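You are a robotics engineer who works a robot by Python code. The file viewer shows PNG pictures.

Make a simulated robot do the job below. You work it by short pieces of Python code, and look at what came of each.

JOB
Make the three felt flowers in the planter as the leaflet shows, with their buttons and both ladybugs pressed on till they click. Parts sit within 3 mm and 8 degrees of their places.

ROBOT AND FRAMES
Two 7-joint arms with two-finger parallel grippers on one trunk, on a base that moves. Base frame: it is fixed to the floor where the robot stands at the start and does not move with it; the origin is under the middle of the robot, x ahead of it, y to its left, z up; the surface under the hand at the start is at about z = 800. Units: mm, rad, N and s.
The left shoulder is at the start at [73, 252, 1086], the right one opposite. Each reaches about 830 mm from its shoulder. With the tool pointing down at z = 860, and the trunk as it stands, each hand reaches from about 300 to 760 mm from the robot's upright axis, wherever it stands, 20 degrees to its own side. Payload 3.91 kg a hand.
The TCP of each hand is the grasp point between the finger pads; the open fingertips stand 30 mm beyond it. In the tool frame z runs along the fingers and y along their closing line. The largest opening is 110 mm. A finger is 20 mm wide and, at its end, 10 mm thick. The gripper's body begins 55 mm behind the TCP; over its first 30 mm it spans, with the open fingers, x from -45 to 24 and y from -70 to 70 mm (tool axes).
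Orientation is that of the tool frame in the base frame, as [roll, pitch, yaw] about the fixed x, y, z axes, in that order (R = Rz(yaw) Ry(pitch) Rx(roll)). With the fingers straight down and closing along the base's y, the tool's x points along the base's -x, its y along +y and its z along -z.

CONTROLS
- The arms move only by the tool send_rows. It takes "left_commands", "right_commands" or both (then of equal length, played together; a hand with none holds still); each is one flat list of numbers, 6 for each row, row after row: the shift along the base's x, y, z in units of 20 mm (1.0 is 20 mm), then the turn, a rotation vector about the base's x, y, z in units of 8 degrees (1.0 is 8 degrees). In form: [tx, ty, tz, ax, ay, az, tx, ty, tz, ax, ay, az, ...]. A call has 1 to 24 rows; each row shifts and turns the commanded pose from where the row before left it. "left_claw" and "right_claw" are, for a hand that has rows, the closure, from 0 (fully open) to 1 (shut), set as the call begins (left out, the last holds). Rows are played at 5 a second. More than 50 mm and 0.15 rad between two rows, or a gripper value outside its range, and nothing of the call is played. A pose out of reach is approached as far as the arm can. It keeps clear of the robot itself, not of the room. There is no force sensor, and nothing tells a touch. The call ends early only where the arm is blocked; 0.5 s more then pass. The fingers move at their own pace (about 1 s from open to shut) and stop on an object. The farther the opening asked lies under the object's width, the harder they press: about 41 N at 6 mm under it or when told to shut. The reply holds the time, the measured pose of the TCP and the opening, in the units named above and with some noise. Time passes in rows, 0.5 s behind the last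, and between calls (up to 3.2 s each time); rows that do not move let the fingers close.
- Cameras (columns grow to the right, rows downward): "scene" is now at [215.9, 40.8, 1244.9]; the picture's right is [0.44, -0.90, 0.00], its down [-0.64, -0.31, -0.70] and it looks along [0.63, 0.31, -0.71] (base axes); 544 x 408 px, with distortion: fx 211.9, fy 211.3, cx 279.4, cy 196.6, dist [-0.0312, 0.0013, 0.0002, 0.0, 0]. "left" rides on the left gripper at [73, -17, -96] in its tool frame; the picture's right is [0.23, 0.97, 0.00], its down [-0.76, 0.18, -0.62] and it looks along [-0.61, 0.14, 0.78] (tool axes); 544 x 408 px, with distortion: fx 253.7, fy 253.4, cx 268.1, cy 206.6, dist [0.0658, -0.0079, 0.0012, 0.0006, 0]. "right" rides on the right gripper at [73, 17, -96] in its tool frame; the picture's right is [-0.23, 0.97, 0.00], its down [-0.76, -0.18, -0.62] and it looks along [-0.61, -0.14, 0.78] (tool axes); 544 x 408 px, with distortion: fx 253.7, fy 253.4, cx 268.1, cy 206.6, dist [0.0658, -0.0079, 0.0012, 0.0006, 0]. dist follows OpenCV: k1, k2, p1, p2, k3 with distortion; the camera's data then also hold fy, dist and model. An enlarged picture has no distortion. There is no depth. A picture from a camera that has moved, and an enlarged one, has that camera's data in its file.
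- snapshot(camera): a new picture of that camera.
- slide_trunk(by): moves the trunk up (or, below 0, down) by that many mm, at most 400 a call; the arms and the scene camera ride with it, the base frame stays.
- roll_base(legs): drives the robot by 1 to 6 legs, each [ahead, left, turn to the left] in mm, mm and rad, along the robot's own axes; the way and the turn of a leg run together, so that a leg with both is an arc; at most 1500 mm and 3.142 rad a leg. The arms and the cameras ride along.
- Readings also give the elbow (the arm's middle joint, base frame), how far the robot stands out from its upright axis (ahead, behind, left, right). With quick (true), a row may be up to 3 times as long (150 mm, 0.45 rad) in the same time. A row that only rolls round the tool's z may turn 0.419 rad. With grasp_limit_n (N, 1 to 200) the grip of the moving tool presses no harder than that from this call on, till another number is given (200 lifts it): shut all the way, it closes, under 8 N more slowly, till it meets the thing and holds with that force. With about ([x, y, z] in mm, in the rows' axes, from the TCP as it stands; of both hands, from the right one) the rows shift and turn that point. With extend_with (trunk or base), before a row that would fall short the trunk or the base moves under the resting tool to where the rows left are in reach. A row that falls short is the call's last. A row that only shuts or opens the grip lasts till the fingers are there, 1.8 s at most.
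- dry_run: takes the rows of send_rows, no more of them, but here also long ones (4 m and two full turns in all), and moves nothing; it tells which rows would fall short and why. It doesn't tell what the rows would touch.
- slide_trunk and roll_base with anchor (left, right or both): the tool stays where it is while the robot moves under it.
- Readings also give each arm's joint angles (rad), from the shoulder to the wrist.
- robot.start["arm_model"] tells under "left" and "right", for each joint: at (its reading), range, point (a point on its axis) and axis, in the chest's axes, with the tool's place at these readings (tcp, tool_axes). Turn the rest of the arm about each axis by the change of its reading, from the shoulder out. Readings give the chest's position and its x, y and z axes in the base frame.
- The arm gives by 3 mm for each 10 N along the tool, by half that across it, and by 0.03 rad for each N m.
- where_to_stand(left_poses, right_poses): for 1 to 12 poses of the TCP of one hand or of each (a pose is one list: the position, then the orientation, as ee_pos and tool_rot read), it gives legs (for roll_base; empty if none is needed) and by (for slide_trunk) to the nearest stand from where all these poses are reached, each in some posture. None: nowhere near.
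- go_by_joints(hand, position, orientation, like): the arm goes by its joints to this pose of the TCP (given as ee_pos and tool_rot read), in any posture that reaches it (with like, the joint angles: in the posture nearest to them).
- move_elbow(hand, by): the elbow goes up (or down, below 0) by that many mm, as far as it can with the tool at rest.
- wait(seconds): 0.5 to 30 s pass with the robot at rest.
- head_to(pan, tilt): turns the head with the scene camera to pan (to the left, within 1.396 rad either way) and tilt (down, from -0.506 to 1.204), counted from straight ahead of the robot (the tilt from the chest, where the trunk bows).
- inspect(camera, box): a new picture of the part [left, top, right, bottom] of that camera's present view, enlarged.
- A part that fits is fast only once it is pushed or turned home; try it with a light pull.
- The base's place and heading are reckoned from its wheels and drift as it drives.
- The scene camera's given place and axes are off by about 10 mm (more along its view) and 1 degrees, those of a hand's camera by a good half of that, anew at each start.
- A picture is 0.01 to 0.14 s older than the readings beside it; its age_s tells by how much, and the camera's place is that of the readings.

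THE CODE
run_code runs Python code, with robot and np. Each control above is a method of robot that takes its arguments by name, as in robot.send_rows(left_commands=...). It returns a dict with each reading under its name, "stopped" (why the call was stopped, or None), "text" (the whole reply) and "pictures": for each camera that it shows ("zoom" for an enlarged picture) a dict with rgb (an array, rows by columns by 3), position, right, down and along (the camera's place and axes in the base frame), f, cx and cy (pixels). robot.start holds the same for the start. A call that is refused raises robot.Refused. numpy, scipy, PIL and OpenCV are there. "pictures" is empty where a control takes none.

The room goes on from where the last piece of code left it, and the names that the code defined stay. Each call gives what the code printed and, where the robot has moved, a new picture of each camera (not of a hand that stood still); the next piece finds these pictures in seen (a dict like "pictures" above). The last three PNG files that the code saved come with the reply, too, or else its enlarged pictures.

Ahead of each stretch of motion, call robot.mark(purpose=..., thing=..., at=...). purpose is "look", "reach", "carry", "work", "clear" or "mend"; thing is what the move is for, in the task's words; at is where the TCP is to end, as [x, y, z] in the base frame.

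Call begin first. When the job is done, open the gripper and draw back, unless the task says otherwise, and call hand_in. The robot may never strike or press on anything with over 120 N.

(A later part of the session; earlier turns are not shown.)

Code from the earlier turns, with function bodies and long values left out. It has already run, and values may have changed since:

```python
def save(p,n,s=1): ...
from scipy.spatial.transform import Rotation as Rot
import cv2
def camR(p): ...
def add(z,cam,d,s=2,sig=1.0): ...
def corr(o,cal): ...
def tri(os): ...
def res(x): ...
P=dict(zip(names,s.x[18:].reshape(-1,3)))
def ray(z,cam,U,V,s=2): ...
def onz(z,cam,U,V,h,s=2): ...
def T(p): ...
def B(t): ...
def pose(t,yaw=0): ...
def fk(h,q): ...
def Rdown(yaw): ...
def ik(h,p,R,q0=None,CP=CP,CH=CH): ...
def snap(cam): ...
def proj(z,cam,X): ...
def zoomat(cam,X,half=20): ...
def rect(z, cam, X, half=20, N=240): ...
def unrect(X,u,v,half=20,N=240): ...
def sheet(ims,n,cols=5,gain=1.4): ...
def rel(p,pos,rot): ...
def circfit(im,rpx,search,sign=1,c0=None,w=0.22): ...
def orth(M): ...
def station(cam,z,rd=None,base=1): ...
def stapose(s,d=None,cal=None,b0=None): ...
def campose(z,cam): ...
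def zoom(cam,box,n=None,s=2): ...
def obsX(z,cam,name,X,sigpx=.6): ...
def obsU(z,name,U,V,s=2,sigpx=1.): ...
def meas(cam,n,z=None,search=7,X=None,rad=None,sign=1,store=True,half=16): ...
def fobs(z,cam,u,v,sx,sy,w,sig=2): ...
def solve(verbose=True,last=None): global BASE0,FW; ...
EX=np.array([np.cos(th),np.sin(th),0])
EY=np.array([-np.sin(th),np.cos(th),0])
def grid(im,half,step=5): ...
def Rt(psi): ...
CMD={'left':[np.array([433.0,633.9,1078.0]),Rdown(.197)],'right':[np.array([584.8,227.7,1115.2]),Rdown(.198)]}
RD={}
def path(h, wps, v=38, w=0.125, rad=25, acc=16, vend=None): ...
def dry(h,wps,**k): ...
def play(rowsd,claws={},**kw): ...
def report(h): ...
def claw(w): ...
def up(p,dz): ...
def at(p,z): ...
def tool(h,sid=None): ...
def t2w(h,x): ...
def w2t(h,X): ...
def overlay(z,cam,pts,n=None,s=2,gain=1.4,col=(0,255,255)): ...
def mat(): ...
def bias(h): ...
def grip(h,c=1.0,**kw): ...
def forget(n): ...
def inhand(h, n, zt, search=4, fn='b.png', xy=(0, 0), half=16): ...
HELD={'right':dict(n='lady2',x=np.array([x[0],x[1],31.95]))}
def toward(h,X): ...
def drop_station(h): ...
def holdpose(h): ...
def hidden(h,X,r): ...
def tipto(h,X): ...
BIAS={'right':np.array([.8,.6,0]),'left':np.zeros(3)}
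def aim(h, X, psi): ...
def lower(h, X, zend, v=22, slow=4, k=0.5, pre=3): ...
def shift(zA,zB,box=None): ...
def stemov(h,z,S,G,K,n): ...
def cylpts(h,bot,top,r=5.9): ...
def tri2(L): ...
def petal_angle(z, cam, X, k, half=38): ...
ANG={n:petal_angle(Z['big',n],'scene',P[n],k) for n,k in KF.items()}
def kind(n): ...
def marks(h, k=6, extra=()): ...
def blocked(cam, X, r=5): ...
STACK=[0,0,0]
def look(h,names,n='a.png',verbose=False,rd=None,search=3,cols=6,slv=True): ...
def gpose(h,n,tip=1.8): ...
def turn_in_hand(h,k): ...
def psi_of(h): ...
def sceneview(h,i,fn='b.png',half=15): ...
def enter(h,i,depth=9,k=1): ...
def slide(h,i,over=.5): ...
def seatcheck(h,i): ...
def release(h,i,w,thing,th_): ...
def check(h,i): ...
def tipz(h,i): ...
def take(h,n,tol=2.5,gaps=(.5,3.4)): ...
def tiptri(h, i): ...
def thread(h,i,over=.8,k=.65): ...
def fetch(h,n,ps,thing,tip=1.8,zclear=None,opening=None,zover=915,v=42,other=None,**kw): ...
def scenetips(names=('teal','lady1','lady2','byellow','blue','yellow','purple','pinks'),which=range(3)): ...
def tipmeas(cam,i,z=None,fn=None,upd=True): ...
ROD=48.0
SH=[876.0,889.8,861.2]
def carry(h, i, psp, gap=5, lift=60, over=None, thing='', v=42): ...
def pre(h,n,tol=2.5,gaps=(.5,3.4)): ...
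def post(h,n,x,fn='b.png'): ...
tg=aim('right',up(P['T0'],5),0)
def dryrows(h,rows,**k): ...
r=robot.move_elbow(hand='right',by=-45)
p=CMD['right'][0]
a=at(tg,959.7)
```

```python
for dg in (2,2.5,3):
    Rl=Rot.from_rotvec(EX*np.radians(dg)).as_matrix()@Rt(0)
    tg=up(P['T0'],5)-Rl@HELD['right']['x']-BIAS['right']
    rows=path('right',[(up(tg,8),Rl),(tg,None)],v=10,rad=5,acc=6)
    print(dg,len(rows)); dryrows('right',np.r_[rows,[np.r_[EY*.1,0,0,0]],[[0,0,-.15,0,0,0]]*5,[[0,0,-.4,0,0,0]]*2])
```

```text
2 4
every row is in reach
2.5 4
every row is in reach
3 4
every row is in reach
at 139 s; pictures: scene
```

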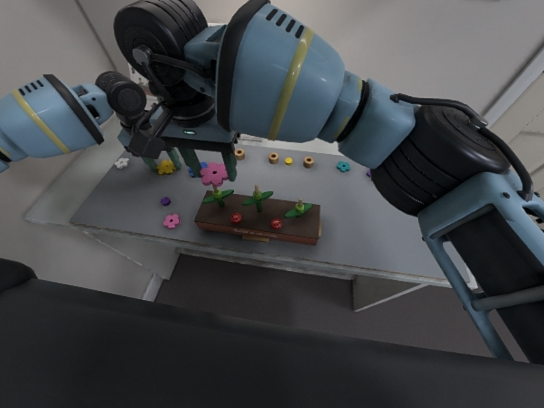

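```python
_play=play
def play(rowsd,claws={},**kw):
    n=max(len(r) for r in rowsd.values())
    if any(np.abs(r).max()>0 for r in rowsd.values()):
        t=robot.dry_run(**{h+'_commands':[float(x) for x in np.r_[r,np.zeros((n-len(r),6))][:24].ravel()] for h,r in rowsd.items()})['text']
        assert 'fall short' not in t, t
    res=_play(rowsd,claws,**kw); assert 'out of reach' not in res['text'], res['text']
    return res
Rl=Rot.from_rotvec(EX*np.radians(2)).as_matrix()@Rt(0)
tg=up(P['T0'],5)-Rl@HELD['right']['x']-BIAS['right']
play({'right':np.r_[path('right',[(up(tg,8),Rl),(tg,None)],v=10,rad=5,acc=6),np.zeros((1,6))]})
check('right',0)
thread('right',0,.5,k=.8)
tipz('right',0)
```

```text
t 140.0 right T [  0.27  86.84 960.4 ] err [0.66 0.69 0.72] mrad [-2.47  0.52  1.97] grip 56.5 q [ 2.13 -0.25 -1.39  1.25 -1.6   1.71 -1.65] elb [ -52.3  -220.01 1100.8 ]
solve rms 0.30 outliers []
right87 [-0.43  0.49  0.44  0.15 -0.47 -0.63]
in hand [ 0.03 -0.06 21.95] r 3.98 True None marks ['lady1', 'lady2', 'bpurple', 'teal']
part minus tip [0.11 0.68 5.59] bias [0.69 0.83 1.24]
t 141.4 right T [ -0.74  85.94 945.7 ] err [-0.16  0.15  0.49] mrad [-2.47  0.52  1.97] grip 56.5 q [ 2.1  -0.24 -1.41  1.26 -1.62  1.69 -1.65] elb [ -51.84 -221.21 1089.4 ]
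solve rms 0.30 outliers []
right88 [ 0.28  0.21  0.53  0.47 -0.38 -0.01]
entered [-0.15 -0.09 -9.13] bias [0.56 0.58 0.99]
in hand [ 0.02 -0.06 21.95] True r 3.97
t 142.5 right T [  0.01  85.08 931.5 ] err [ 0.74 -0.55  1.66] mrad [-4.03 -1.83  1.97] grip 56.5 q [ 2.08 -0.24 -1.43  1.27 -1.64  1.67 -1.65] elb [ -53.75 -220.11 1084.  ]
solve rms 0.30 outliers []
right89 [-0.7   0.51 -0.29  1.56  0.89 -0.62]
part minus seat [-0.12 -0.27 -0.36] bias [0.63 0.41 1.14] 
tip z 923.99 model 924.0 side 1.24 r 2.10 e 0.05 part top to tip 14.95
at 143 s; pictures: scene, right, c.png, a.png, b.png
```

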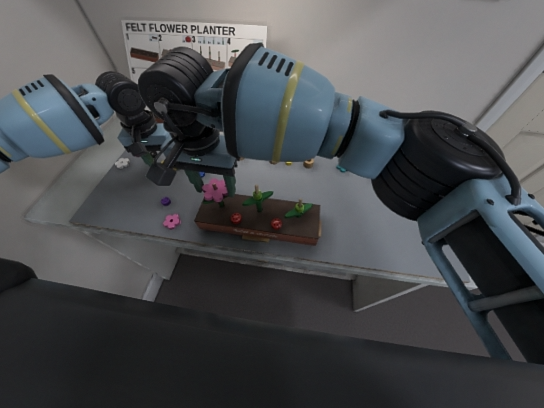

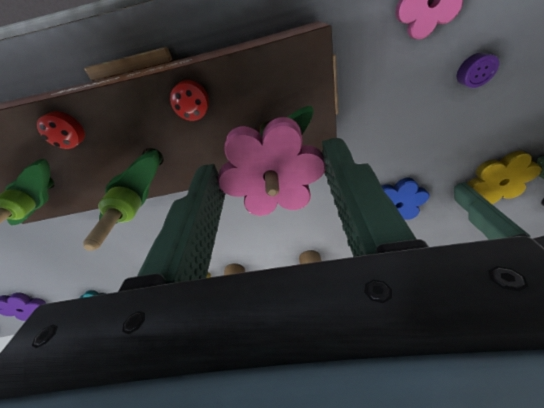

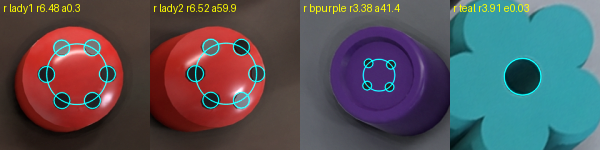

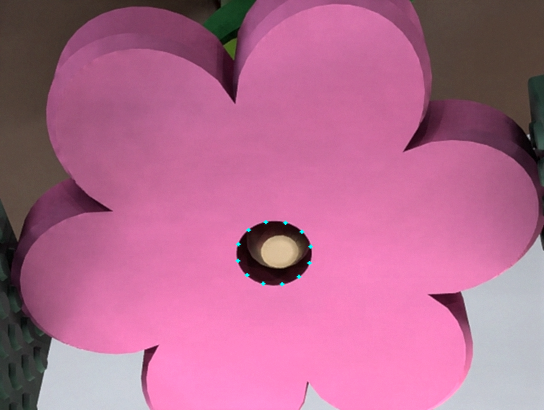

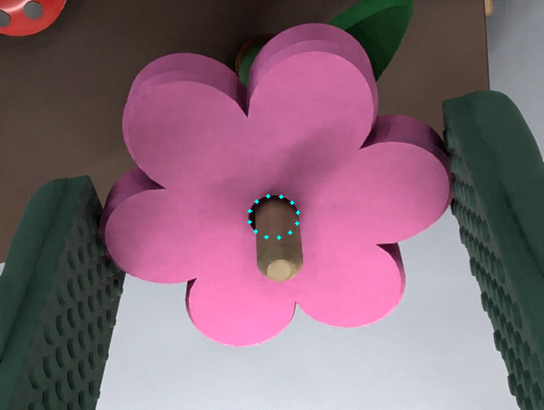

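```python
def carry_rows(h,i,psp,gap=5,lift=60,over=None,v=42):
    tg=aim(h,up(P[f'T{i}'],gap),psp); p=CMD[h][0]; zb=HELD[h]['x'][2]
    d=(p-tg)*[1,1,0]; L=np.linalg.norm(d); d/=L
    if over is None: wp=[(up(p,lift),None),(up(tg,16)+d*min(60,L*.4),Rt(psp)),(up(tg,9),None),(tg,None)]
    else:
        zo=over[0]+zb; wp=[(up(p,lift),None),(at(tg+d*over[1],zo),Rt(psp)),(at(tg,max(zo,tg[2]+12)),None),(tg,None)]
    return np.r_[path(h,wp,v=v,rad=22,acc=14,vend=6),np.zeros((1,6))],[float(x) for x in at(tg,SH[i]+STACK[i]+zb)]
def delay(r,n): return np.r_[np.zeros((max(0,n),6)),r]
release('right',0,68,'large pink flower',9.0)
BIAS['right']=np.array([.7,.4,.8])
p=CMD['right'][0]; g=gpose('right','purple')
rr=path('right',[(at(p,950),None),(at(p,988)-EY*22,None),(at(p,988)-EY*150+EX*50,Rt(0)),(at(g,915),Rt(ANG['purple'])),(g,None)],v=42,rad=18,vend=6)
rl,a_=carry_rows('left',1,0,lift=70,over=(953,170))
robot.mark(purpose='carry',thing='large yellow flower',at=a_)
print(len(rr),len(rl))
play({'right':rr,'left':delay(rl,4)})
check('left',1)
thread('left',1,.8)
tipz('left',1)
```

```text
t 143.1 right T [ -0.1   85.11 931.5 ] err [ 0.64 -0.55  1.66] mrad [-4.03 -1.83  1.97] grip 68.7 q [ 2.08 -0.24 -1.43  1.27 -1.64  1.67 -1.65] elb [ -53.77 -220.09 1084.  ]
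18 16
t 147.3 right T [ 180.28 -292.46  840.1 ] err [-0.01  1.12  0.87] mrad [-2.14 -2.48 -2.51] grip 68.7 q [ 1.97  0.54 -1.52  1.25 -1.68  1.52 -2.43] elb [ -69.51 -469.86 1047.1 ]
t 147.3 left T [ -0.04   0.35 975.1 ] err [ 0.18 -0.44 -0.73] mrad [1.74 4.44 5.96] grip 56.4 q [ 2.18  0.46 -1.41  1.92  1.7  -1.73  1.48] elb [ -59.34  297.07 1115.  ]
solve rms 0.30 outliers []
left90 [ 0.62 -0.3   0.38  0.3   0.13 -0.87]
in hand [-0.84 -0.13 23.16] r 3.97 True None marks ['lady1', 'lady2', 'byellow', 'pinks', 'blue', 'bpurple', 'teal', 'bblack']
part minus tip [0.38 0.02 4.88] bias [ 0.12 -0.88 -0.57]
t 148.6 left T [ -1.09  -0.36 963.1 ] err [-0.47 -1.29  1.2 ] mrad [1.74 4.44 5.96] grip 56.4 q [ 2.15  0.47 -1.42  1.93  1.67 -1.72  1.48] elb [ -59.66  298.96 1107.7 ]
solve rms 0.30 outliers []
left91 [ 0.36 -0.21 -0.36 -1.12 -0.03 -0.8 ]
entered [ 0.33  0.01 -8.84] bias [ 0.33 -0.84 -0.38]
in hand [-0.84 -0.14 23.16] True r 3.96
t 149.7 left T [ -1.65   0.35 944.7 ] err [-1.17 -0.69 -1.24] mrad [1.74 4.44 5.96] grip 56.4 q [ 2.13  0.47 -1.44  1.94  1.64 -1.7   1.48] elb [ -58.44  302.99 1094.4 ]
solve rms 0.30 outliers []
left92 [ 0.78  0.21  0.97 -0.32  0.02  0.27]
part minus seat [-0.24  0.09 -1.07] bias [-0.26 -0.87 -0.64] 
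tip z 938.14 model 937.8 side 0.07 r 2.06 e 0.04 part top to tip 16.01
at 150 s; pictures: scene, right, left, c.png, a.png, b.png
```

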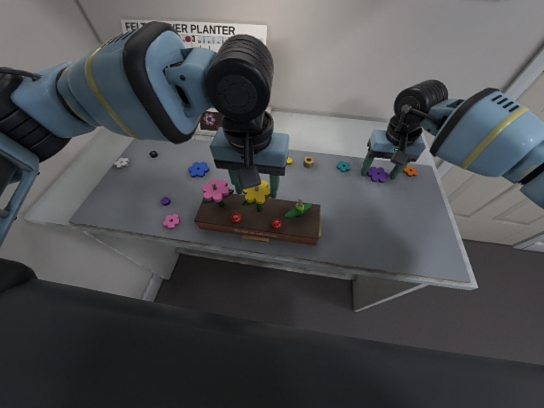

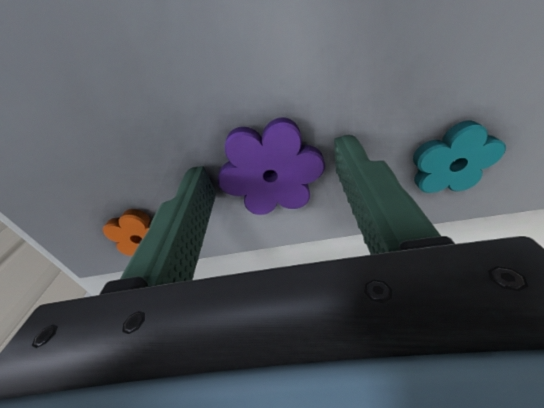

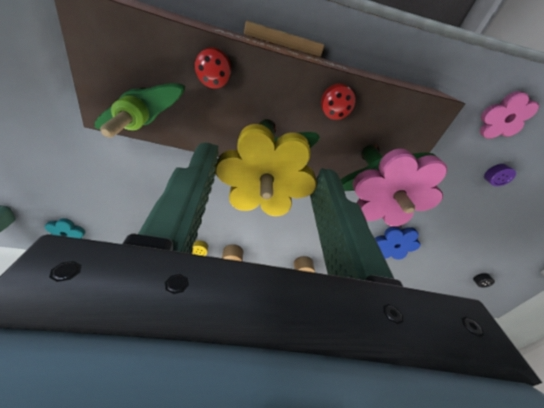

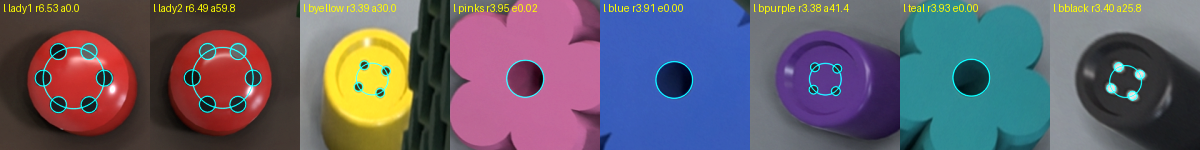

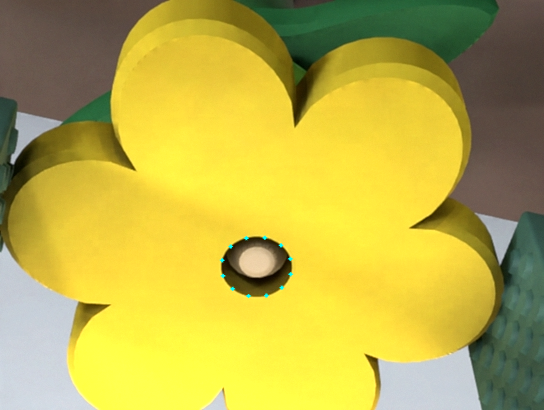

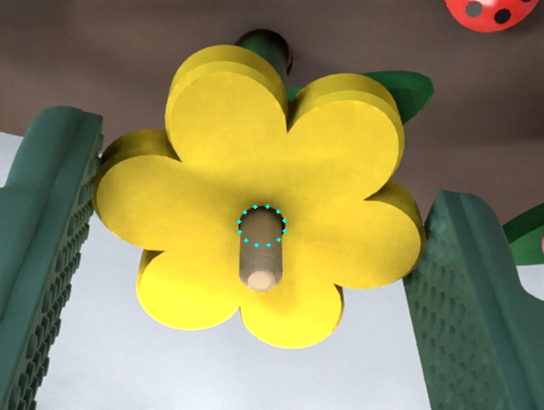

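```python
xr=pre('right','purple')
robot.mark(purpose='clear',thing='large yellow flower',at=[float(v) for v in at(CMD['left'][0],980)])
play({'left':np.zeros((1,6)),'right':np.zeros((1,6))},{'left':claw(68),'right':1}); HELD.pop('left'); STACK[1]+=9
post('right','purple',xr,'b.png')
scenetips(('teal','lady1','lady2','pinks','white','bpurple'),which=[0,2])
```

```text
solve rms 0.30 outliers []
right93 [-0.01 -0.08 -0.25  0.01  0.11 -0.33]
purple in tool [-0.12 -0.24 22.76] tip gap 2.1641660901687985 bias [0.56 0.58 1.16] ['purple', 'teal']
t 150.7 left T [ -1.74   0.37 944.7 ] err [-1.27 -0.69 -1.24] mrad [1.74 4.44 5.96] grip 68.2 q [ 2.13  0.47 -1.44  1.94  1.64 -1.7   1.48] elb [ -58.42  302.99 1094.4 ]
t 150.7 right T [ 180.31 -292.47  840.3 ] err [-0.01  1.12  1.07] mrad [-2.14 -2.48 -2.51] grip 56.3 q [ 1.97  0.54 -1.52  1.26 -1.68  1.52 -2.42] elb [ -70.06 -471.19 1047.2 ]
purple in hand [-0.27 -0.02 22.76] 3.972087149634292 True None
solve rms 0.30 outliers []
scene95 [ 0.12  0.05 -0.09  0.01  0.04 -0.02]
scene T0 [  0.13  -0.68 924.  ] r 1.73 e 0.09 False
scene T2 [  0.64   0.   909.2 ] r 1.82 e 0.09 False
at 151 s; pictures: scene, right, left, b.png, c.png
```

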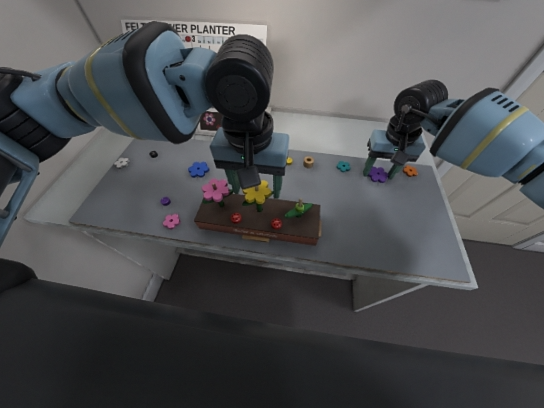

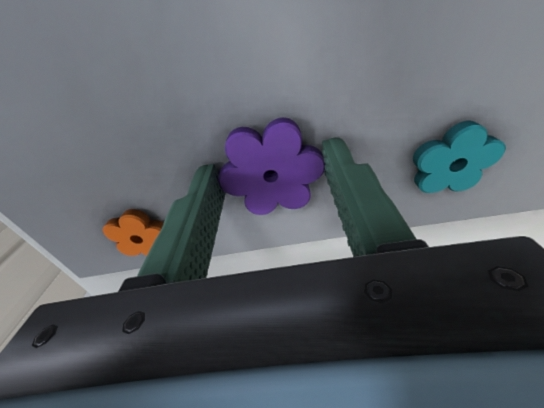

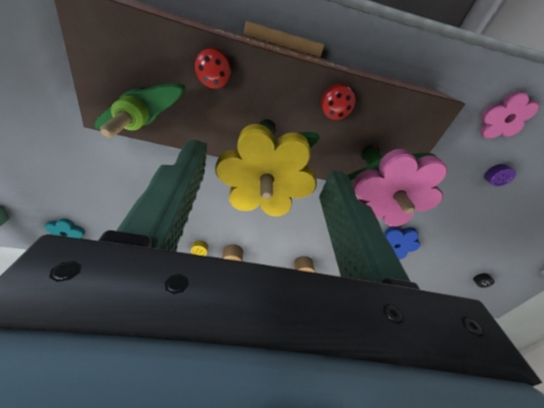

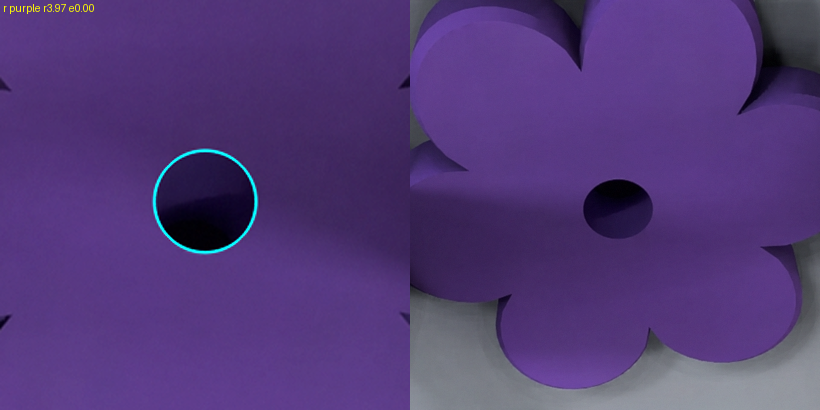

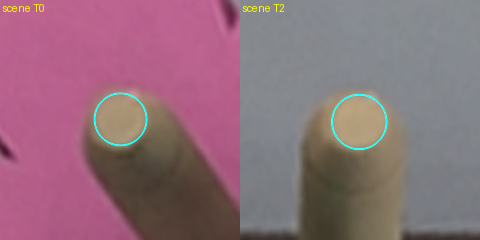

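```python
_tm=tipmeas
def tipmeas(cam,i,z=None,fn=None,upd=True):
    X=at(P[f'T{i}'],SH[i]+ROD); z=z or zoomat(cam,X,12); im=rect(z,cam,X,8,240); s=16/240
    c,r,e=circfit(im,2.0/s,2.8/s,-1,w=.25); Y=unrect(X,*c,8,240); im=im.copy(); cv2.circle(im,(int(c[0]*16),int(c[1]*16)),int(r*16),(0,255,255),1,cv2.LINE_AA,4)
    ok=1.62<r*s<2.25 and e*s<.15
    print(cam,f'T{i}',T(Y)-T(at(P[f'H{i}'],0)),'r %.2f e %.2f'%(r*s,e*s),ok)
    if upd and ok: P[f'T{i}']=Y
    return (f'{cam} T{i}',im)
def side(ps): return Rt(ps)[:,1]   # the tool's y in the base frame
p=CMD['left'][0]; ps=ANG['white']; gl=gpose('left','white')-side(ps)*1.2; d=(gl-p)*[1,1,0]; d/=np.linalg.norm(d)
rl=path('left',[(at(p,988),None),(at(p,985)+d*110,Rt(-4)),(at(gl,915),Rt(ps)),(gl,None)],v=42,rad=22,vend=6)
rr,a_=carry_rows('right',2,0,lift=70)
robot.mark(purpose='carry',thing='large purple flower',at=a_)
print(len(rl),len(rr))
play({'left':rl,'right':delay(rr,max(4,len(rl)-len(rr)))})
check('right',2)
thread('right',2,.6)
tipz('right',2)
```

```text
18 14
t 154.6 left T [111.6  428.86 840.1 ] err [-0.88 -1.5  -0.32] mrad [ 4.58 -0.34  1.37] grip 68.2 q [ 1.89  1.1  -1.42  1.3   1.48 -1.5  -0.07] elb [-195.79  459.41 1052.5 ]
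t 154.6 right T [  1.1 -87.8 947.1] err [1.3  0.93 1.68] mrad [-2.15 -2.47  1.96] grip 56.3 q [ 2.12  0.28 -1.44  1.81 -1.53  1.71 -1.61] elb [ -40.58 -392.24 1095.  ]
solve rms 0.30 outliers []
right96 [-0.11  0.16 -0.31  0.41  0.79  0.11]
in hand [-0.26 -0.02 22.76] r 3.96 True None marks ['lady2', 'byellow', 'teal']
part minus tip [ 0.66 -0.27  5.66] bias [1.35 0.34 1.61]
t 156.1 right T [  0.3  -88.25 933.  ] err [1.05 0.24 2.01] mrad [-2.15 -2.47  1.96] grip 56.3 q [ 2.09  0.28 -1.45  1.82 -1.55  1.69 -1.61] elb [ -40.64 -393.55 1085.2 ]
solve rms 0.29 outliers []
right97 [-0.58 -0.12 -0.16 -0.3   0.56  0.68]
entered [-0.33 -0.01 -8.76] bias [0.78 0.32 1.61]
in hand [-0.24 -0.01 22.76] True r 3.97
t 157.2 right T [  0.86 -87.45 917.6 ] err [1.45 1.14 2.45] mrad [-0.19 -2.08  1.97] grip 56.3 q [ 2.07  0.28 -1.47  1.82 -1.58  1.67 -1.61] elb [ -41.54 -393.89 1079.6 ]
solve rms 0.29 outliers []
right98 [-0.7  -0.49 -0.26 -0.49  0.67  0.04]
part minus seat [-0.12 -0.12  0.01] bias [1.01 0.25 2.22] 
tip z 910.11 model 909.2 side 0.2 r 2.02 e 0.03 part top to tip 15.5
at 157 s; pictures: scene, right, left, c.png, a.png, b.png
```

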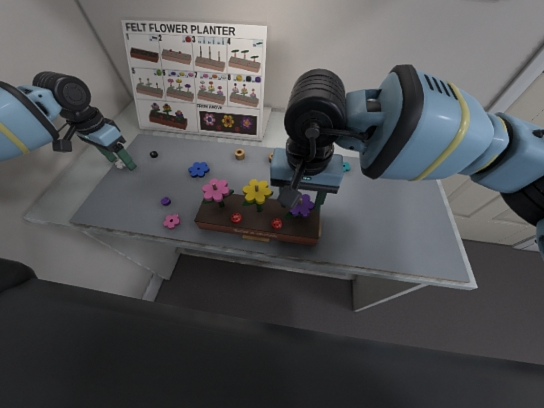

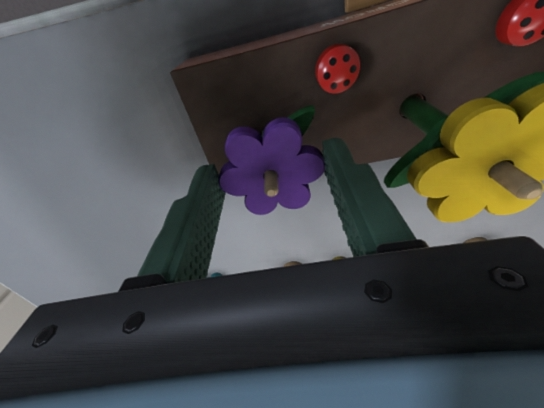

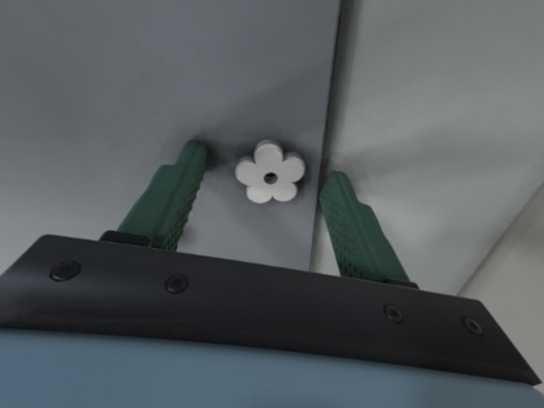

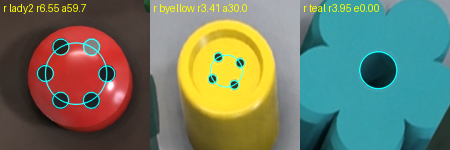

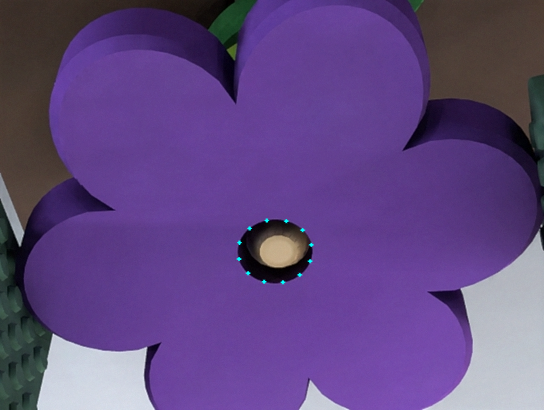

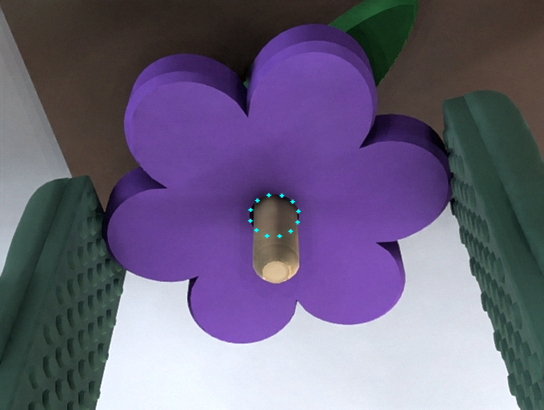

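```python
xl=pre('left','white',tol=3.5)
robot.mark(purpose='clear',thing='large purple flower',at=[float(v) for v in at(CMD['right'][0],955)])
play({'left':np.zeros((1,6)),'right':np.zeros((1,6))},{'right':claw(65),'left':1}); HELD.pop('right'); STACK[2]+=9
post('left','white',xl,'b.png')
def topview(h,half=24,fn='a.png'):
    X=t2w(h,[*HELD[h]['x'][:2],HELD[h]['zt']]); z=zoomat(h,X,half+4); im=grid(rect(z,h,X,half,600),half,4); sheet([(h,im)],fn); return im
_=topview('left')
scenetips(('teal','lady1','lady2','pinks','blue','bpurple','bblack'),which=[0,1])
```

```text
solve rms 0.29 outliers []
left99 [ 0.25 -0.32  0.11 -0.21 -0.22 -0.16]
white in tool [-0.16  1.87 23.67] tip gap 2.0225495118238683 bias [-0.18 -1.45 -0.26] ['white']
t 158.1 left T [111.34 428.18 840.7 ] err [-0.98 -2.2   0.28] mrad [ 4.58 -0.34  1.37] grip 36.2 q [ 1.89  1.1  -1.42  1.3   1.48 -1.5  -0.07] elb [-195.32  460.32 1052.6 ]
t 158.1 right T [ -0.53 -87.69 917.3 ] err [0.15 0.64 2.15] mrad [-0.19 -2.08  1.97] grip 65.4 q [ 2.07  0.28 -1.47  1.82 -1.59  1.67 -1.61] elb [ -41.55 -393.9  1079.6 ]
white in hand [-0.11  1.   23.67] 3.980224351507244 True None
solve rms 0.29 outliers []
scene101 [-0.09 -0.   -0.05 -0.11 -0.18 -0.1 ]
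scene T0 [ -0.05  -0.49 924.  ] r 1.74 e 0.05 True
scene T1 [  0.22  -0.49 937.8 ] r 1.73 e 0.06 True
at 158 s; pictures: scene, right, left, b.png, a.png, c.png
```

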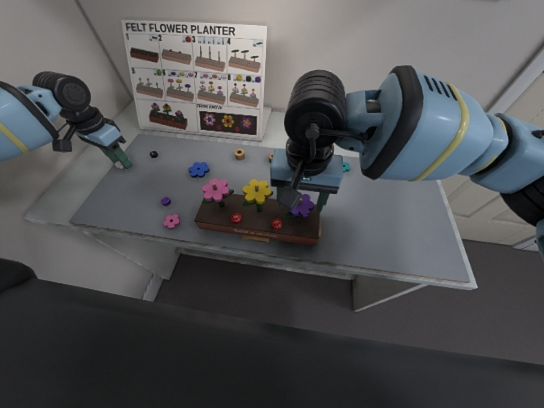

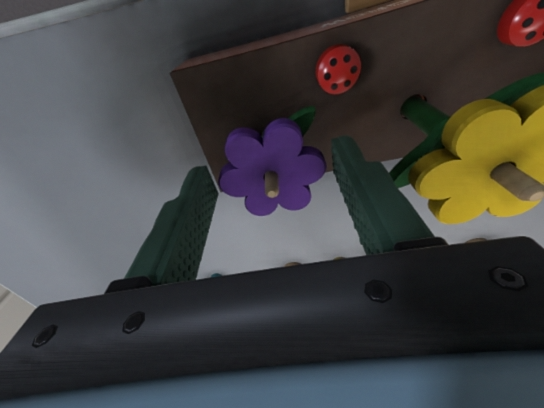

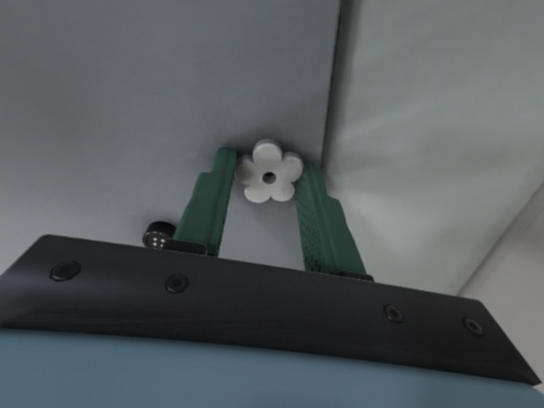

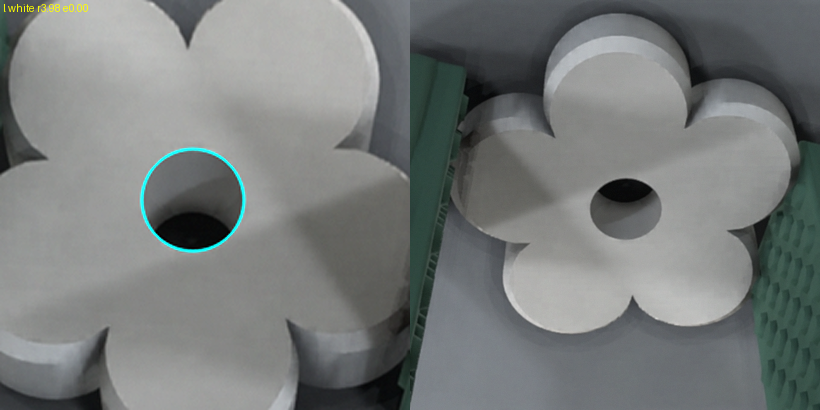

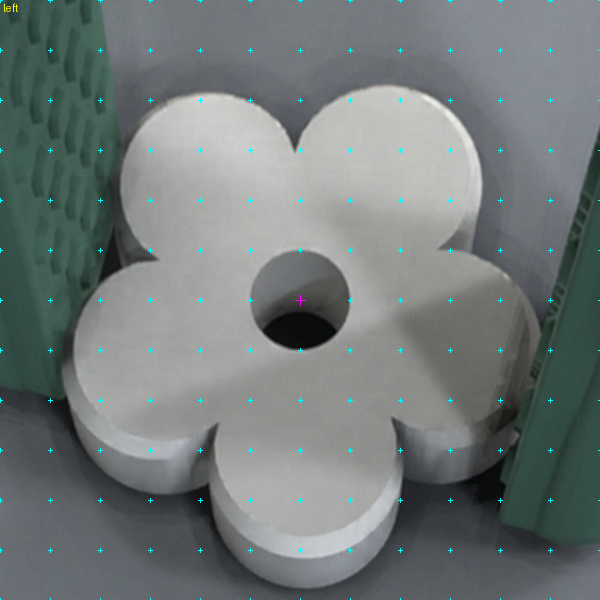

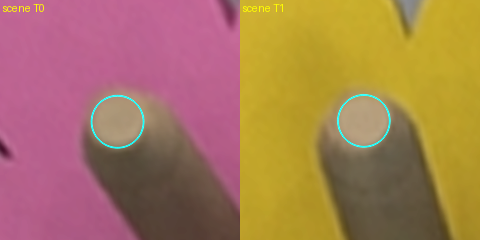

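```python
BIAS['left']=np.array([-.1,-1.0,-.5]); BIAS['right']=np.array([.8,.4,1.3])
p=CMD['right'][0]; ps=ANG['orange']-72; g=gpose('right','orange',2.0)-side(ps)*1.0; d=(g-p)*[1,1,0]; d/=np.linalg.norm(d)
rr=path('right',[(at(p,960),None),(at(p,957)+d*60,Rt(-6)),(at(g,910),Rt(ps)),(g,None)],v=42,rad=20,vend=6)
rl,a_=carry_rows('left',0,.8,lift=70)
robot.mark(purpose='carry',thing='small white flower',at=a_)
print(len(rl),len(rr))
play({'right':rr,'left':delay(rl,len(rr)-len(rl))})
check('left',0)
thread('left',0,.6)
tipz('left',0)
```

```text
16 16
t 161.6 right T [ 209.11 -388.92  838.8 ] err [ 1.06 -0.01 -0.08] mrad [-1.65 -2.54 -2.99] grip 65.4 q [ 1.97  0.61 -1.49  1.05 -1.67  1.52 -2.06] elb [ -82.91 -495.56 1049.1 ]
t 161.6 left T [ -0.27  86.75 960.1 ] err [-0.38 -0.78 -1.42] mrad [0.37 1.1  7.  ] grip 36.2 q [ 2.13  0.72 -1.39  2.05  1.68 -1.74  1.35] elb [-100.5   376.67 1097.1 ]
solve rms 0.29 outliers []
left102 [ 0.58  0.22  0.86 -0.19 -0.01 -1.02]
in hand [-0.17  0.99 23.67] r 3.98 True None marks ['lady1', 'lady2', 'pinks', 'bpurple', 'byellow', 'bblack']
part minus tip [-0.11  0.35  4.28] bias [-0.33 -0.67 -1.22]
t 163.1 left T [  2.48  85.7  947.5 ] err [ 2.43 -1.07 -0.49] mrad [0.37 1.1  5.  ] grip 36.2 q [ 2.1   0.72 -1.41  2.05  1.65 -1.72  1.35] elb [-101.12  371.5  1090.  ]
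solve rms 0.29 outliers []
left103 [-0.9  -0.31  0.51 -0.05  0.8  -0.45]
entered [ 0.29 -0.42 -9.37] bias [ 0.12 -1.14 -1.34]
in hand [-0.17  0.99 23.67] True r 3.97
t 163.7 left T [  1.35  86.22 941.8 ] err [ 1.23 -0.77  0.04] mrad [0.37 1.1  5.  ] grip 36.2 q [ 2.09  0.72 -1.41  2.05  1.64 -1.71  1.35] elb [ -97.84  374.2  1087.9 ]
solve rms 0.29 outliers []
left104 [-0.58 -0.21  0.35  0.27  0.43 -0.87]
part minus seat [ 0.45 -0.45 -0.  ] bias [ 0.28 -1.14 -0.74] 
tip z 923.46 model 924.0 side 0.45 r 1.71 e 0.04 part top to tip 6.12
at 164 s; pictures: scene, right, left, c.png, a.png, b.png
```

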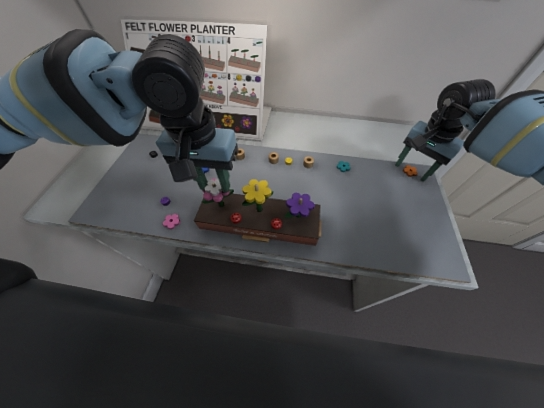

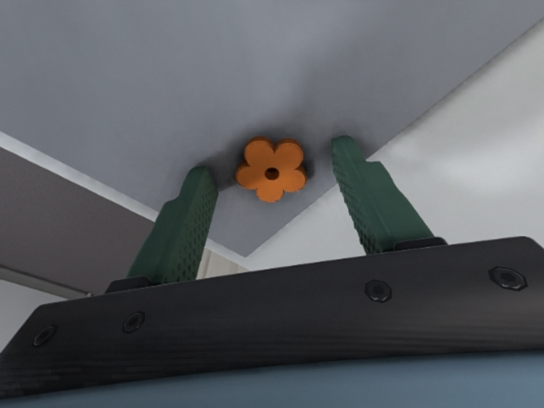

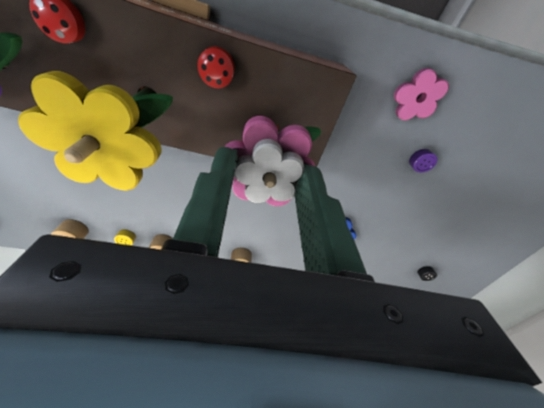

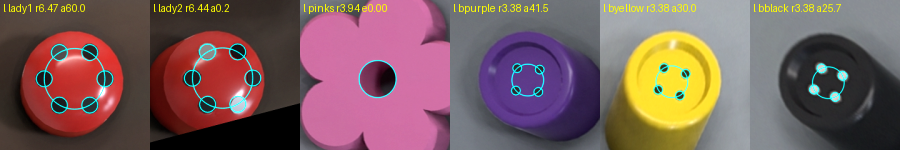

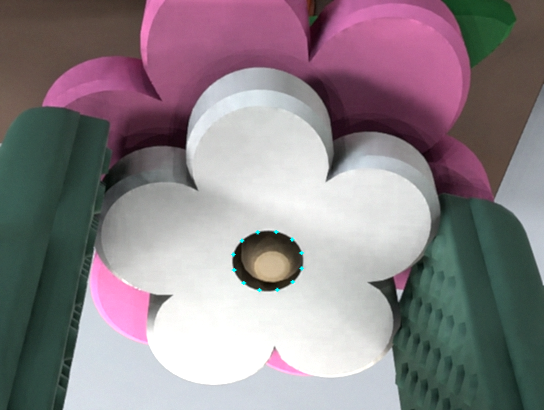

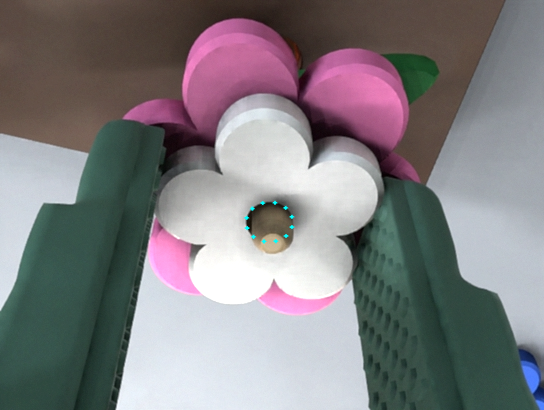

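```python
xr=pre('right','orange',tol=3.5,gaps=(-1,4))
```

```text
solve rms 0.29 outliers []
right105 [ 0.04  0.15 -0.04  0.12 -0.01  0.06]
orange in tool [ 0.61  0.9  23.3 ] tip gap 1.651648188220321 bias [1.4  0.21 0.95] ['orange']
at 164 s; pictures: 885_zoom.png
```

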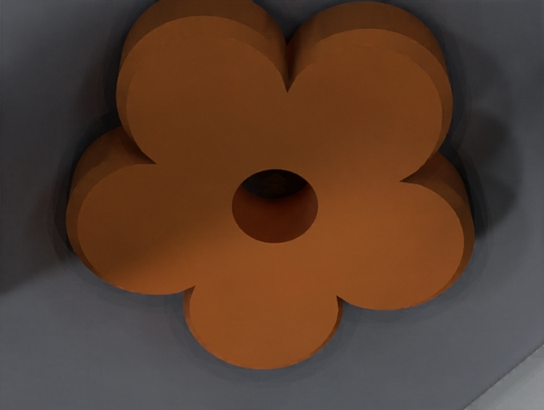

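```python
robot.mark(purpose='clear',thing='small white flower',at=[float(v) for v in at(CMD['left'][0],968)])
play({'left':np.zeros((1,6)),'right':np.zeros((1,6))},{'left':claw(50),'right':1}); HELD.pop('left'); STACK[0]+=8
post('right','orange',xr,None)
_=topview('right')
scenetips(('teal','lady1','lady2','pinks','byellow','bpurple','bblack'),which=[1,2])
```

```text
t 164.8 left T [  1.25  86.24 941.8 ] err [ 1.13 -0.77  0.04] mrad [0.37 1.1  5.  ] grip 49.9 q [ 2.09  0.72 -1.41  2.05  1.64 -1.71  1.35] elb [ -97.84  374.2  1087.9 ]
t 164.8 right T [ 209.04 -388.7   839.  ] err [0.96 0.19 0.12] mrad [-1.65 -2.54 -2.99] grip 36.2 q [ 1.97  0.61 -1.49  1.05 -1.67  1.52 -2.06] elb [ -82.92 -495.56 1049.1 ]
orange in hand [ 0.5   1.13 23.3 ] 3.9594342871794614 True None
solve rms 0.29 outliers []
scene107 [ 0.08 -0.17 -0.08  0.18  0.05  0.14]
scene T1 [ -0.07  -0.61 937.8 ] r 2.06 e 0.09 True
scene T2 [  0.76   0.21 909.2 ] r 2.01 e 0.08 True
at 165 s; pictures: scene, right, left, a.png, c.png
```

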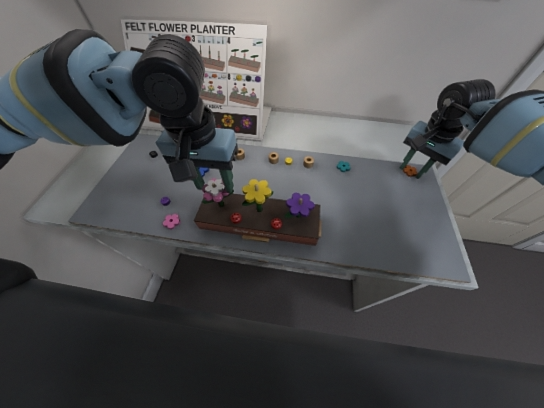

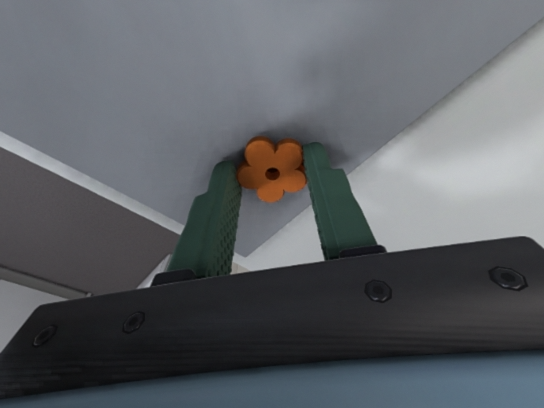

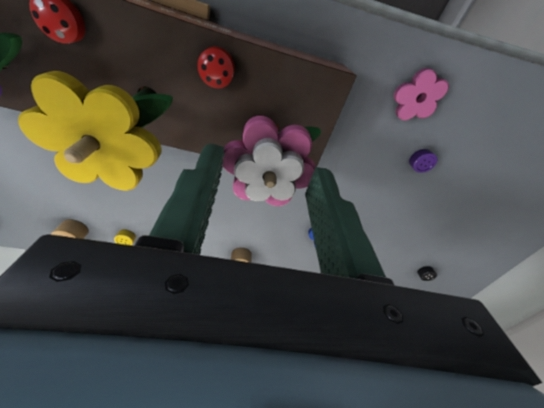

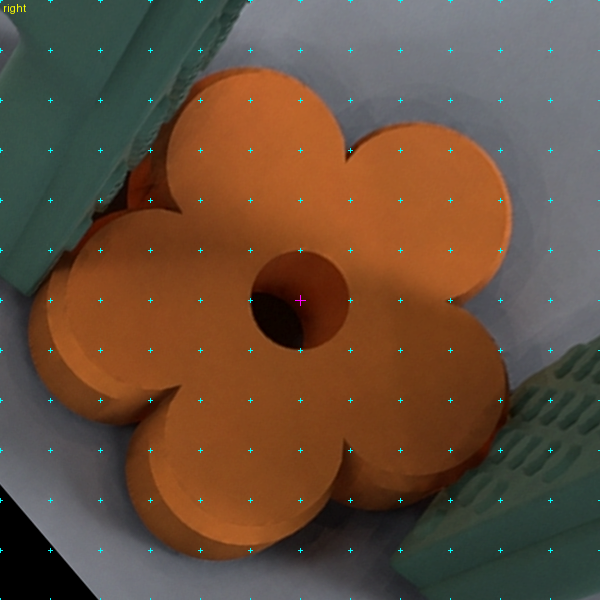

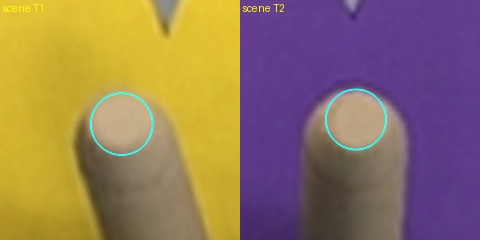

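```python
p=CMD['left'][0]; ps=ANG['pinks']; gl=gpose('left','pinks',2.2)-side(ps)*1.0
rl=path('left',[(at(p,970),None),(at(gl,955),Rt(ps)),(gl,None)],v=34,rad=22,vend=6)
rr,a_=carry_rows('right',1,0,lift=75,over=(953,130))
robot.mark(purpose='carry',thing='small orange flower',at=a_)
print(len(rl),len(rr))
play({'left':rl,'right':rr})
check('right',1)
thread('right',1,.6)
tipz('right',1)
xl=pre('left','pinks',tol=3.5,gaps=(-1,4))
```

```text
11 19
t 168.8 left T [-42.03 202.2  840.2 ] err [ 1.27 -1.65 -1.13] mrad [ 5.17 -1.83 -2.12] grip 49.9 q [ 1.89  1.13 -1.5   2.25  1.41 -1.53  1.16] elb [-202.76  462.42 1050.6 ]
t 168.8 right T [ -0.61  -0.99 974.8 ] err [-0.13  0.86  1.51] mrad [-1.96 -3.45 -2.04] grip 36.2 q [ 2.2   0.02 -1.43  1.56 -1.49  1.71 -1.59] elb [ -37.12 -305.04 1119.3 ]
solve rms 0.29 outliers []
right108 [-0.37  0.18 -0.73  0.3   0.94 -0.36]
in hand [ 0.5   1.14 23.3 ] r 3.95 True None marks ['lady2', 'lady1', 'byellow', 'blue']
part minus tip [-0.61  0.27  5.04] bias [0.38 0.46 1.2 ]
t 170.0 right T [  0.58  -1.12 960.2 ] err [0.65 1.05 0.93] mrad [ 0.4  -5.02 -2.03] grip 36.2 q [ 2.18  0.02 -1.45  1.56 -1.51  1.7  -1.59] elb [ -36.7  -305.43 1110.9 ]
solve rms 0.29 outliers []
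right109 [ 0.06  0.32  0.21  0.47 -0.02 -0.94]
entered [ 0.32  0.45 -8.68] bias [0.84 0.92 1.5 ]
in hand [ 0.52  1.13 23.3 ] True r 3.96
t 170.7 right T [ -0.05  -1.71 954.5 ] err [0.15 0.35 2.15] mrad [-1.96 -3.45 -2.04] grip 36.2 q [ 2.17  0.02 -1.46  1.57 -1.52  1.69 -1.59] elb [ -34.95 -305.36 1105.3 ]
solve rms 0.29 outliers []
right110 [-0.06  0.16  0.26  1.13 -0.25 -0.11]
part minus seat [ 0.29  0.39 -0.23] bias [0.82 0.85 1.87] 
tip z 938.17 model 937.8 side 0.23 r 2.02 e 0.04 part top to tip 7.25
solve rms 0.29 outliers []
left111 [-0.22 -0.19  0.47  0.28 -0.31  0.26]
pinks in tool [ 0.94  1.27 23.78] tip gap 2.134704086697404 bias [ 0.9  -0.95 -1.04] ['pinks', 'bpurple']
at 171 s; pictures: scene, right, left, c.png, a.png, b.png
```

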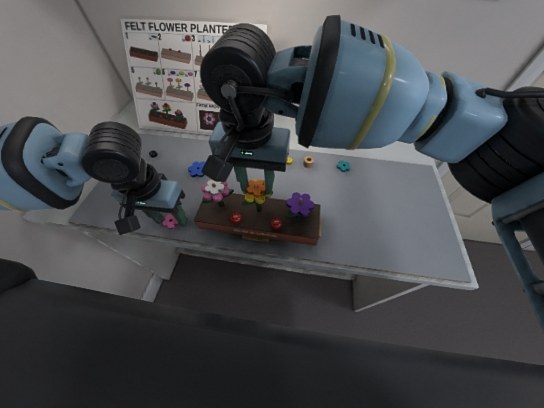

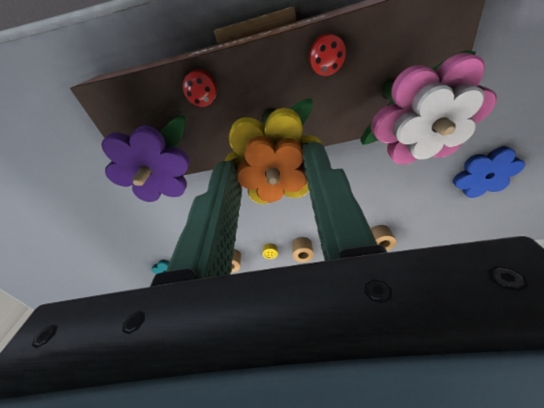

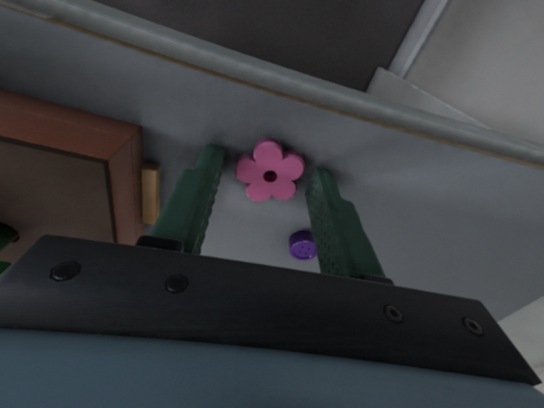

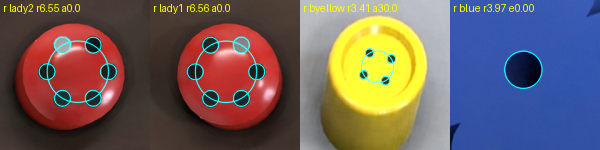

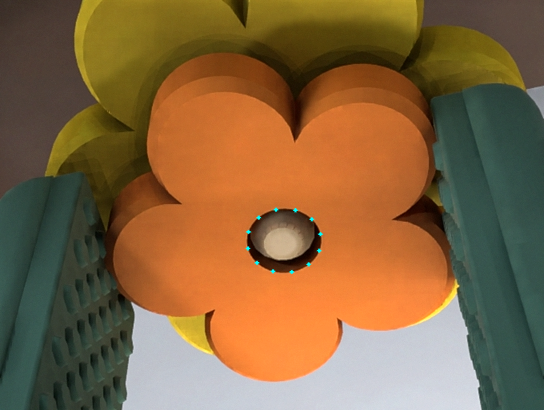

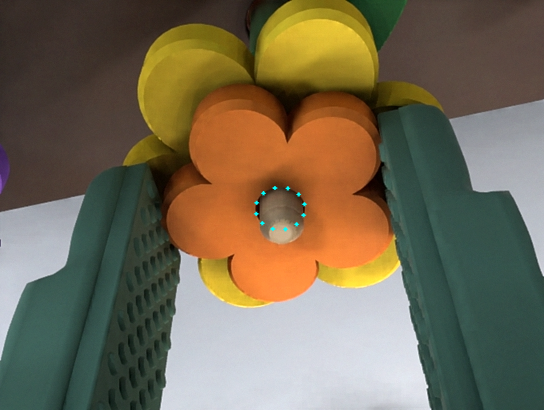

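```python
robot.mark(purpose='clear',thing='small orange flower',at=[float(v) for v in B((30,-350,1000))])
play({'left':np.zeros((1,6)),'right':np.zeros((1,6))},{'right':claw(50),'left':1}); HELD.pop('right'); STACK[1]+=8
post('left','pinks',xl,None)
_=topview('left')
scenetips(('teal','lady1','lady2','byellow','bblack'),which=[0,2])
g=gpose('left','byellow'); q,e,el=ik('left',g,Rt(-55),q0=RD['left_joint angles'],CP=np.array(RD['chest position']),CH=np.array(RD['chest axes']).T); print(q,e,T(el))
```

```text
t 171.7 left T [-42.04 202.21 840.2 ] err [ 1.27 -1.65 -1.13] mrad [ 2.76 -0.36 -2.13] grip 36.3 q [ 1.89  1.13 -1.5   2.25  1.41 -1.52  1.16] elb [-202.77  462.43 1050.6 ]
t 171.7 right T [  0.55  -1.72 954.3 ] err [0.75 0.45 1.95] mrad [-1.96 -3.45 -2.04] grip 50.2 q [ 2.16  0.02 -1.46  1.57 -1.52  1.68 -1.59] elb [ -34.96 -305.36 1105.3 ]
pinks in hand [ 0.8   0.93 23.78] 3.9598121588477406 True None
solve rms 0.29 outliers []
scene113 [ 0.1  -0.09 -0.02  0.18  0.05  0.13]
scene T0 [  2.94  -2.96 924.  ] r 1.90 e 0.26 False
scene T2 [  0.78   0.14 909.2 ] r 1.96 e 0.08 True
[ 1.99  0.06 -1.52  0.91  1.45 -1.53 -0.12] 0.007862038301262642 [ -35.42  166.56 1046.82]
at 172 s; pictures: scene, right, left, a.png, c.png
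```

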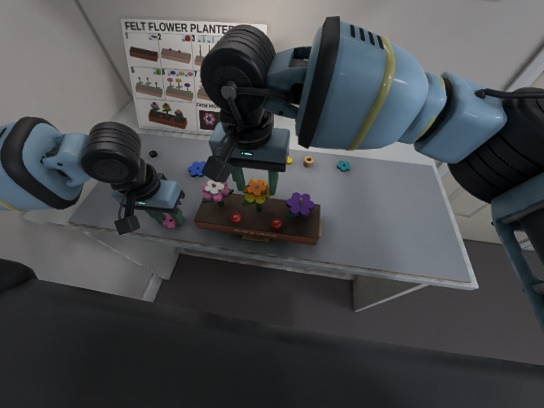

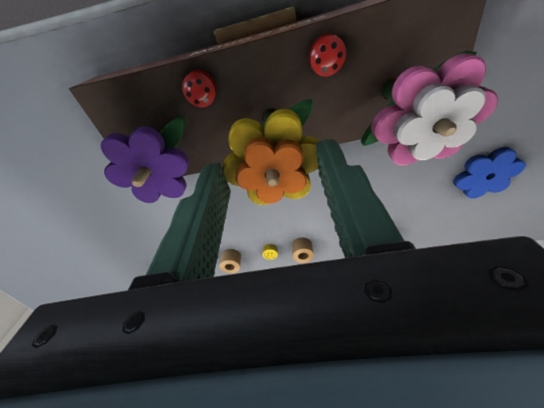

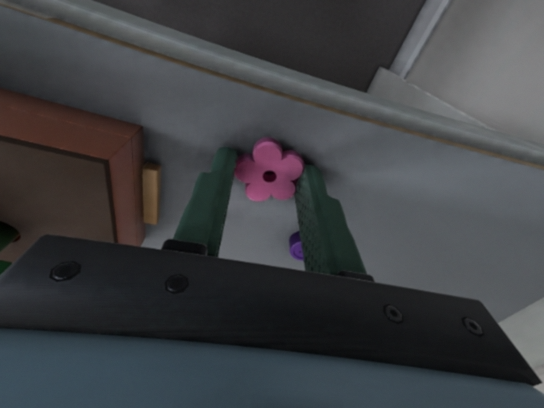

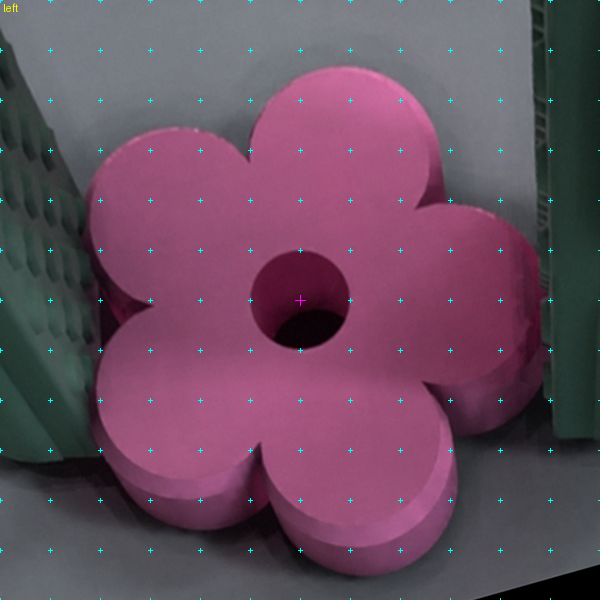

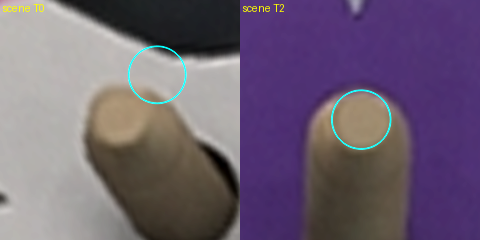

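```python
p=CMD['right'][0]
rr=path('right',[(at(p,990),None),(B((0,-370,1010)),None)],v=42,rad=22)
rl,a_=carry_rows('left',2,.4,lift=115,over=(955,245))
robot.mark(purpose='carry',thing='small pink flower',at=a_)
print(len(rl),len(rr))
play({'left':rl,'right':rr})
check('left',2)
thread('left',2,.6)
tipz('left',2)
```

```text
17 12
t 175.2 left T [  0.28 -89.17 947.3 ] err [-0.8  -1.46 -0.03] mrad [-1.2   2.81  3.99] grip 36.3 q [ 2.15  0.21 -1.47  1.74  1.63 -1.68  1.55] elb [ -37.29  216.76 1104.6 ]
t 175.2 right T [   0.96 -369.97 1012.8 ] err [0.93 0.22 2.8 ] mrad [-1.57 -5.41 -2.04] grip 50.2 q [ 2.23  1.06 -1.35  2.03 -1.37  1.83 -2.13] elb [-183.41 -603.62 1115.3 ]
solve rms 0.29 outliers []
left114 [ 0.25 -0.05  0.24  0.66 -0.94 -1.03]
in hand [ 0.79  0.92 23.78] r 3.96 True None marks ['lady2', 'lady1', 'blue']
part minus tip [-0.44 -0.38  5.  ] bias [-0.07 -1.41 -1.  ]
t 176.5 left T [  1.24 -89.47 933.7 ] err [-0.03 -1.86  0.37] mrad [-0.79  0.86  3.99] grip 36.3 q [ 2.12  0.21 -1.48  1.75  1.61 -1.66  1.55] elb [ -37.83  216.05 1096.2 ]
solve rms 0.29 outliers []
left115 [ 0.66  0.36  0.27  0.25 -0.76 -0.2 ]
entered [ 0.31 -0.26 -8.17] bias [ 0.41 -1.44 -0.17]
in hand [ 0.77  0.93 23.78] True r 3.96
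t 177.3 left T [  1.93 -89.6  926.1 ] err [ 0.67 -1.86  0.19] mrad [-0.79  0.86  3.99] grip 36.3 q [ 2.11  0.21 -1.49  1.75  1.59 -1.65  1.55] elb [ -37.42  215.56 1090.9 ]
solve rms 0.29 outliers []
left116 [ 0.04  0.27  0.42  0.69 -0.05 -0.02]
part minus seat [ 0.23 -0.25 -0.42] bias [ 0.33 -1.44  0.  ] 
tip z 909.29 model 909.2 side 0.09 r 2.11 e 0.06 part top to tip 7.16
at 177 s; pictures: scene, right, left, c.png, a.png, b.png
```

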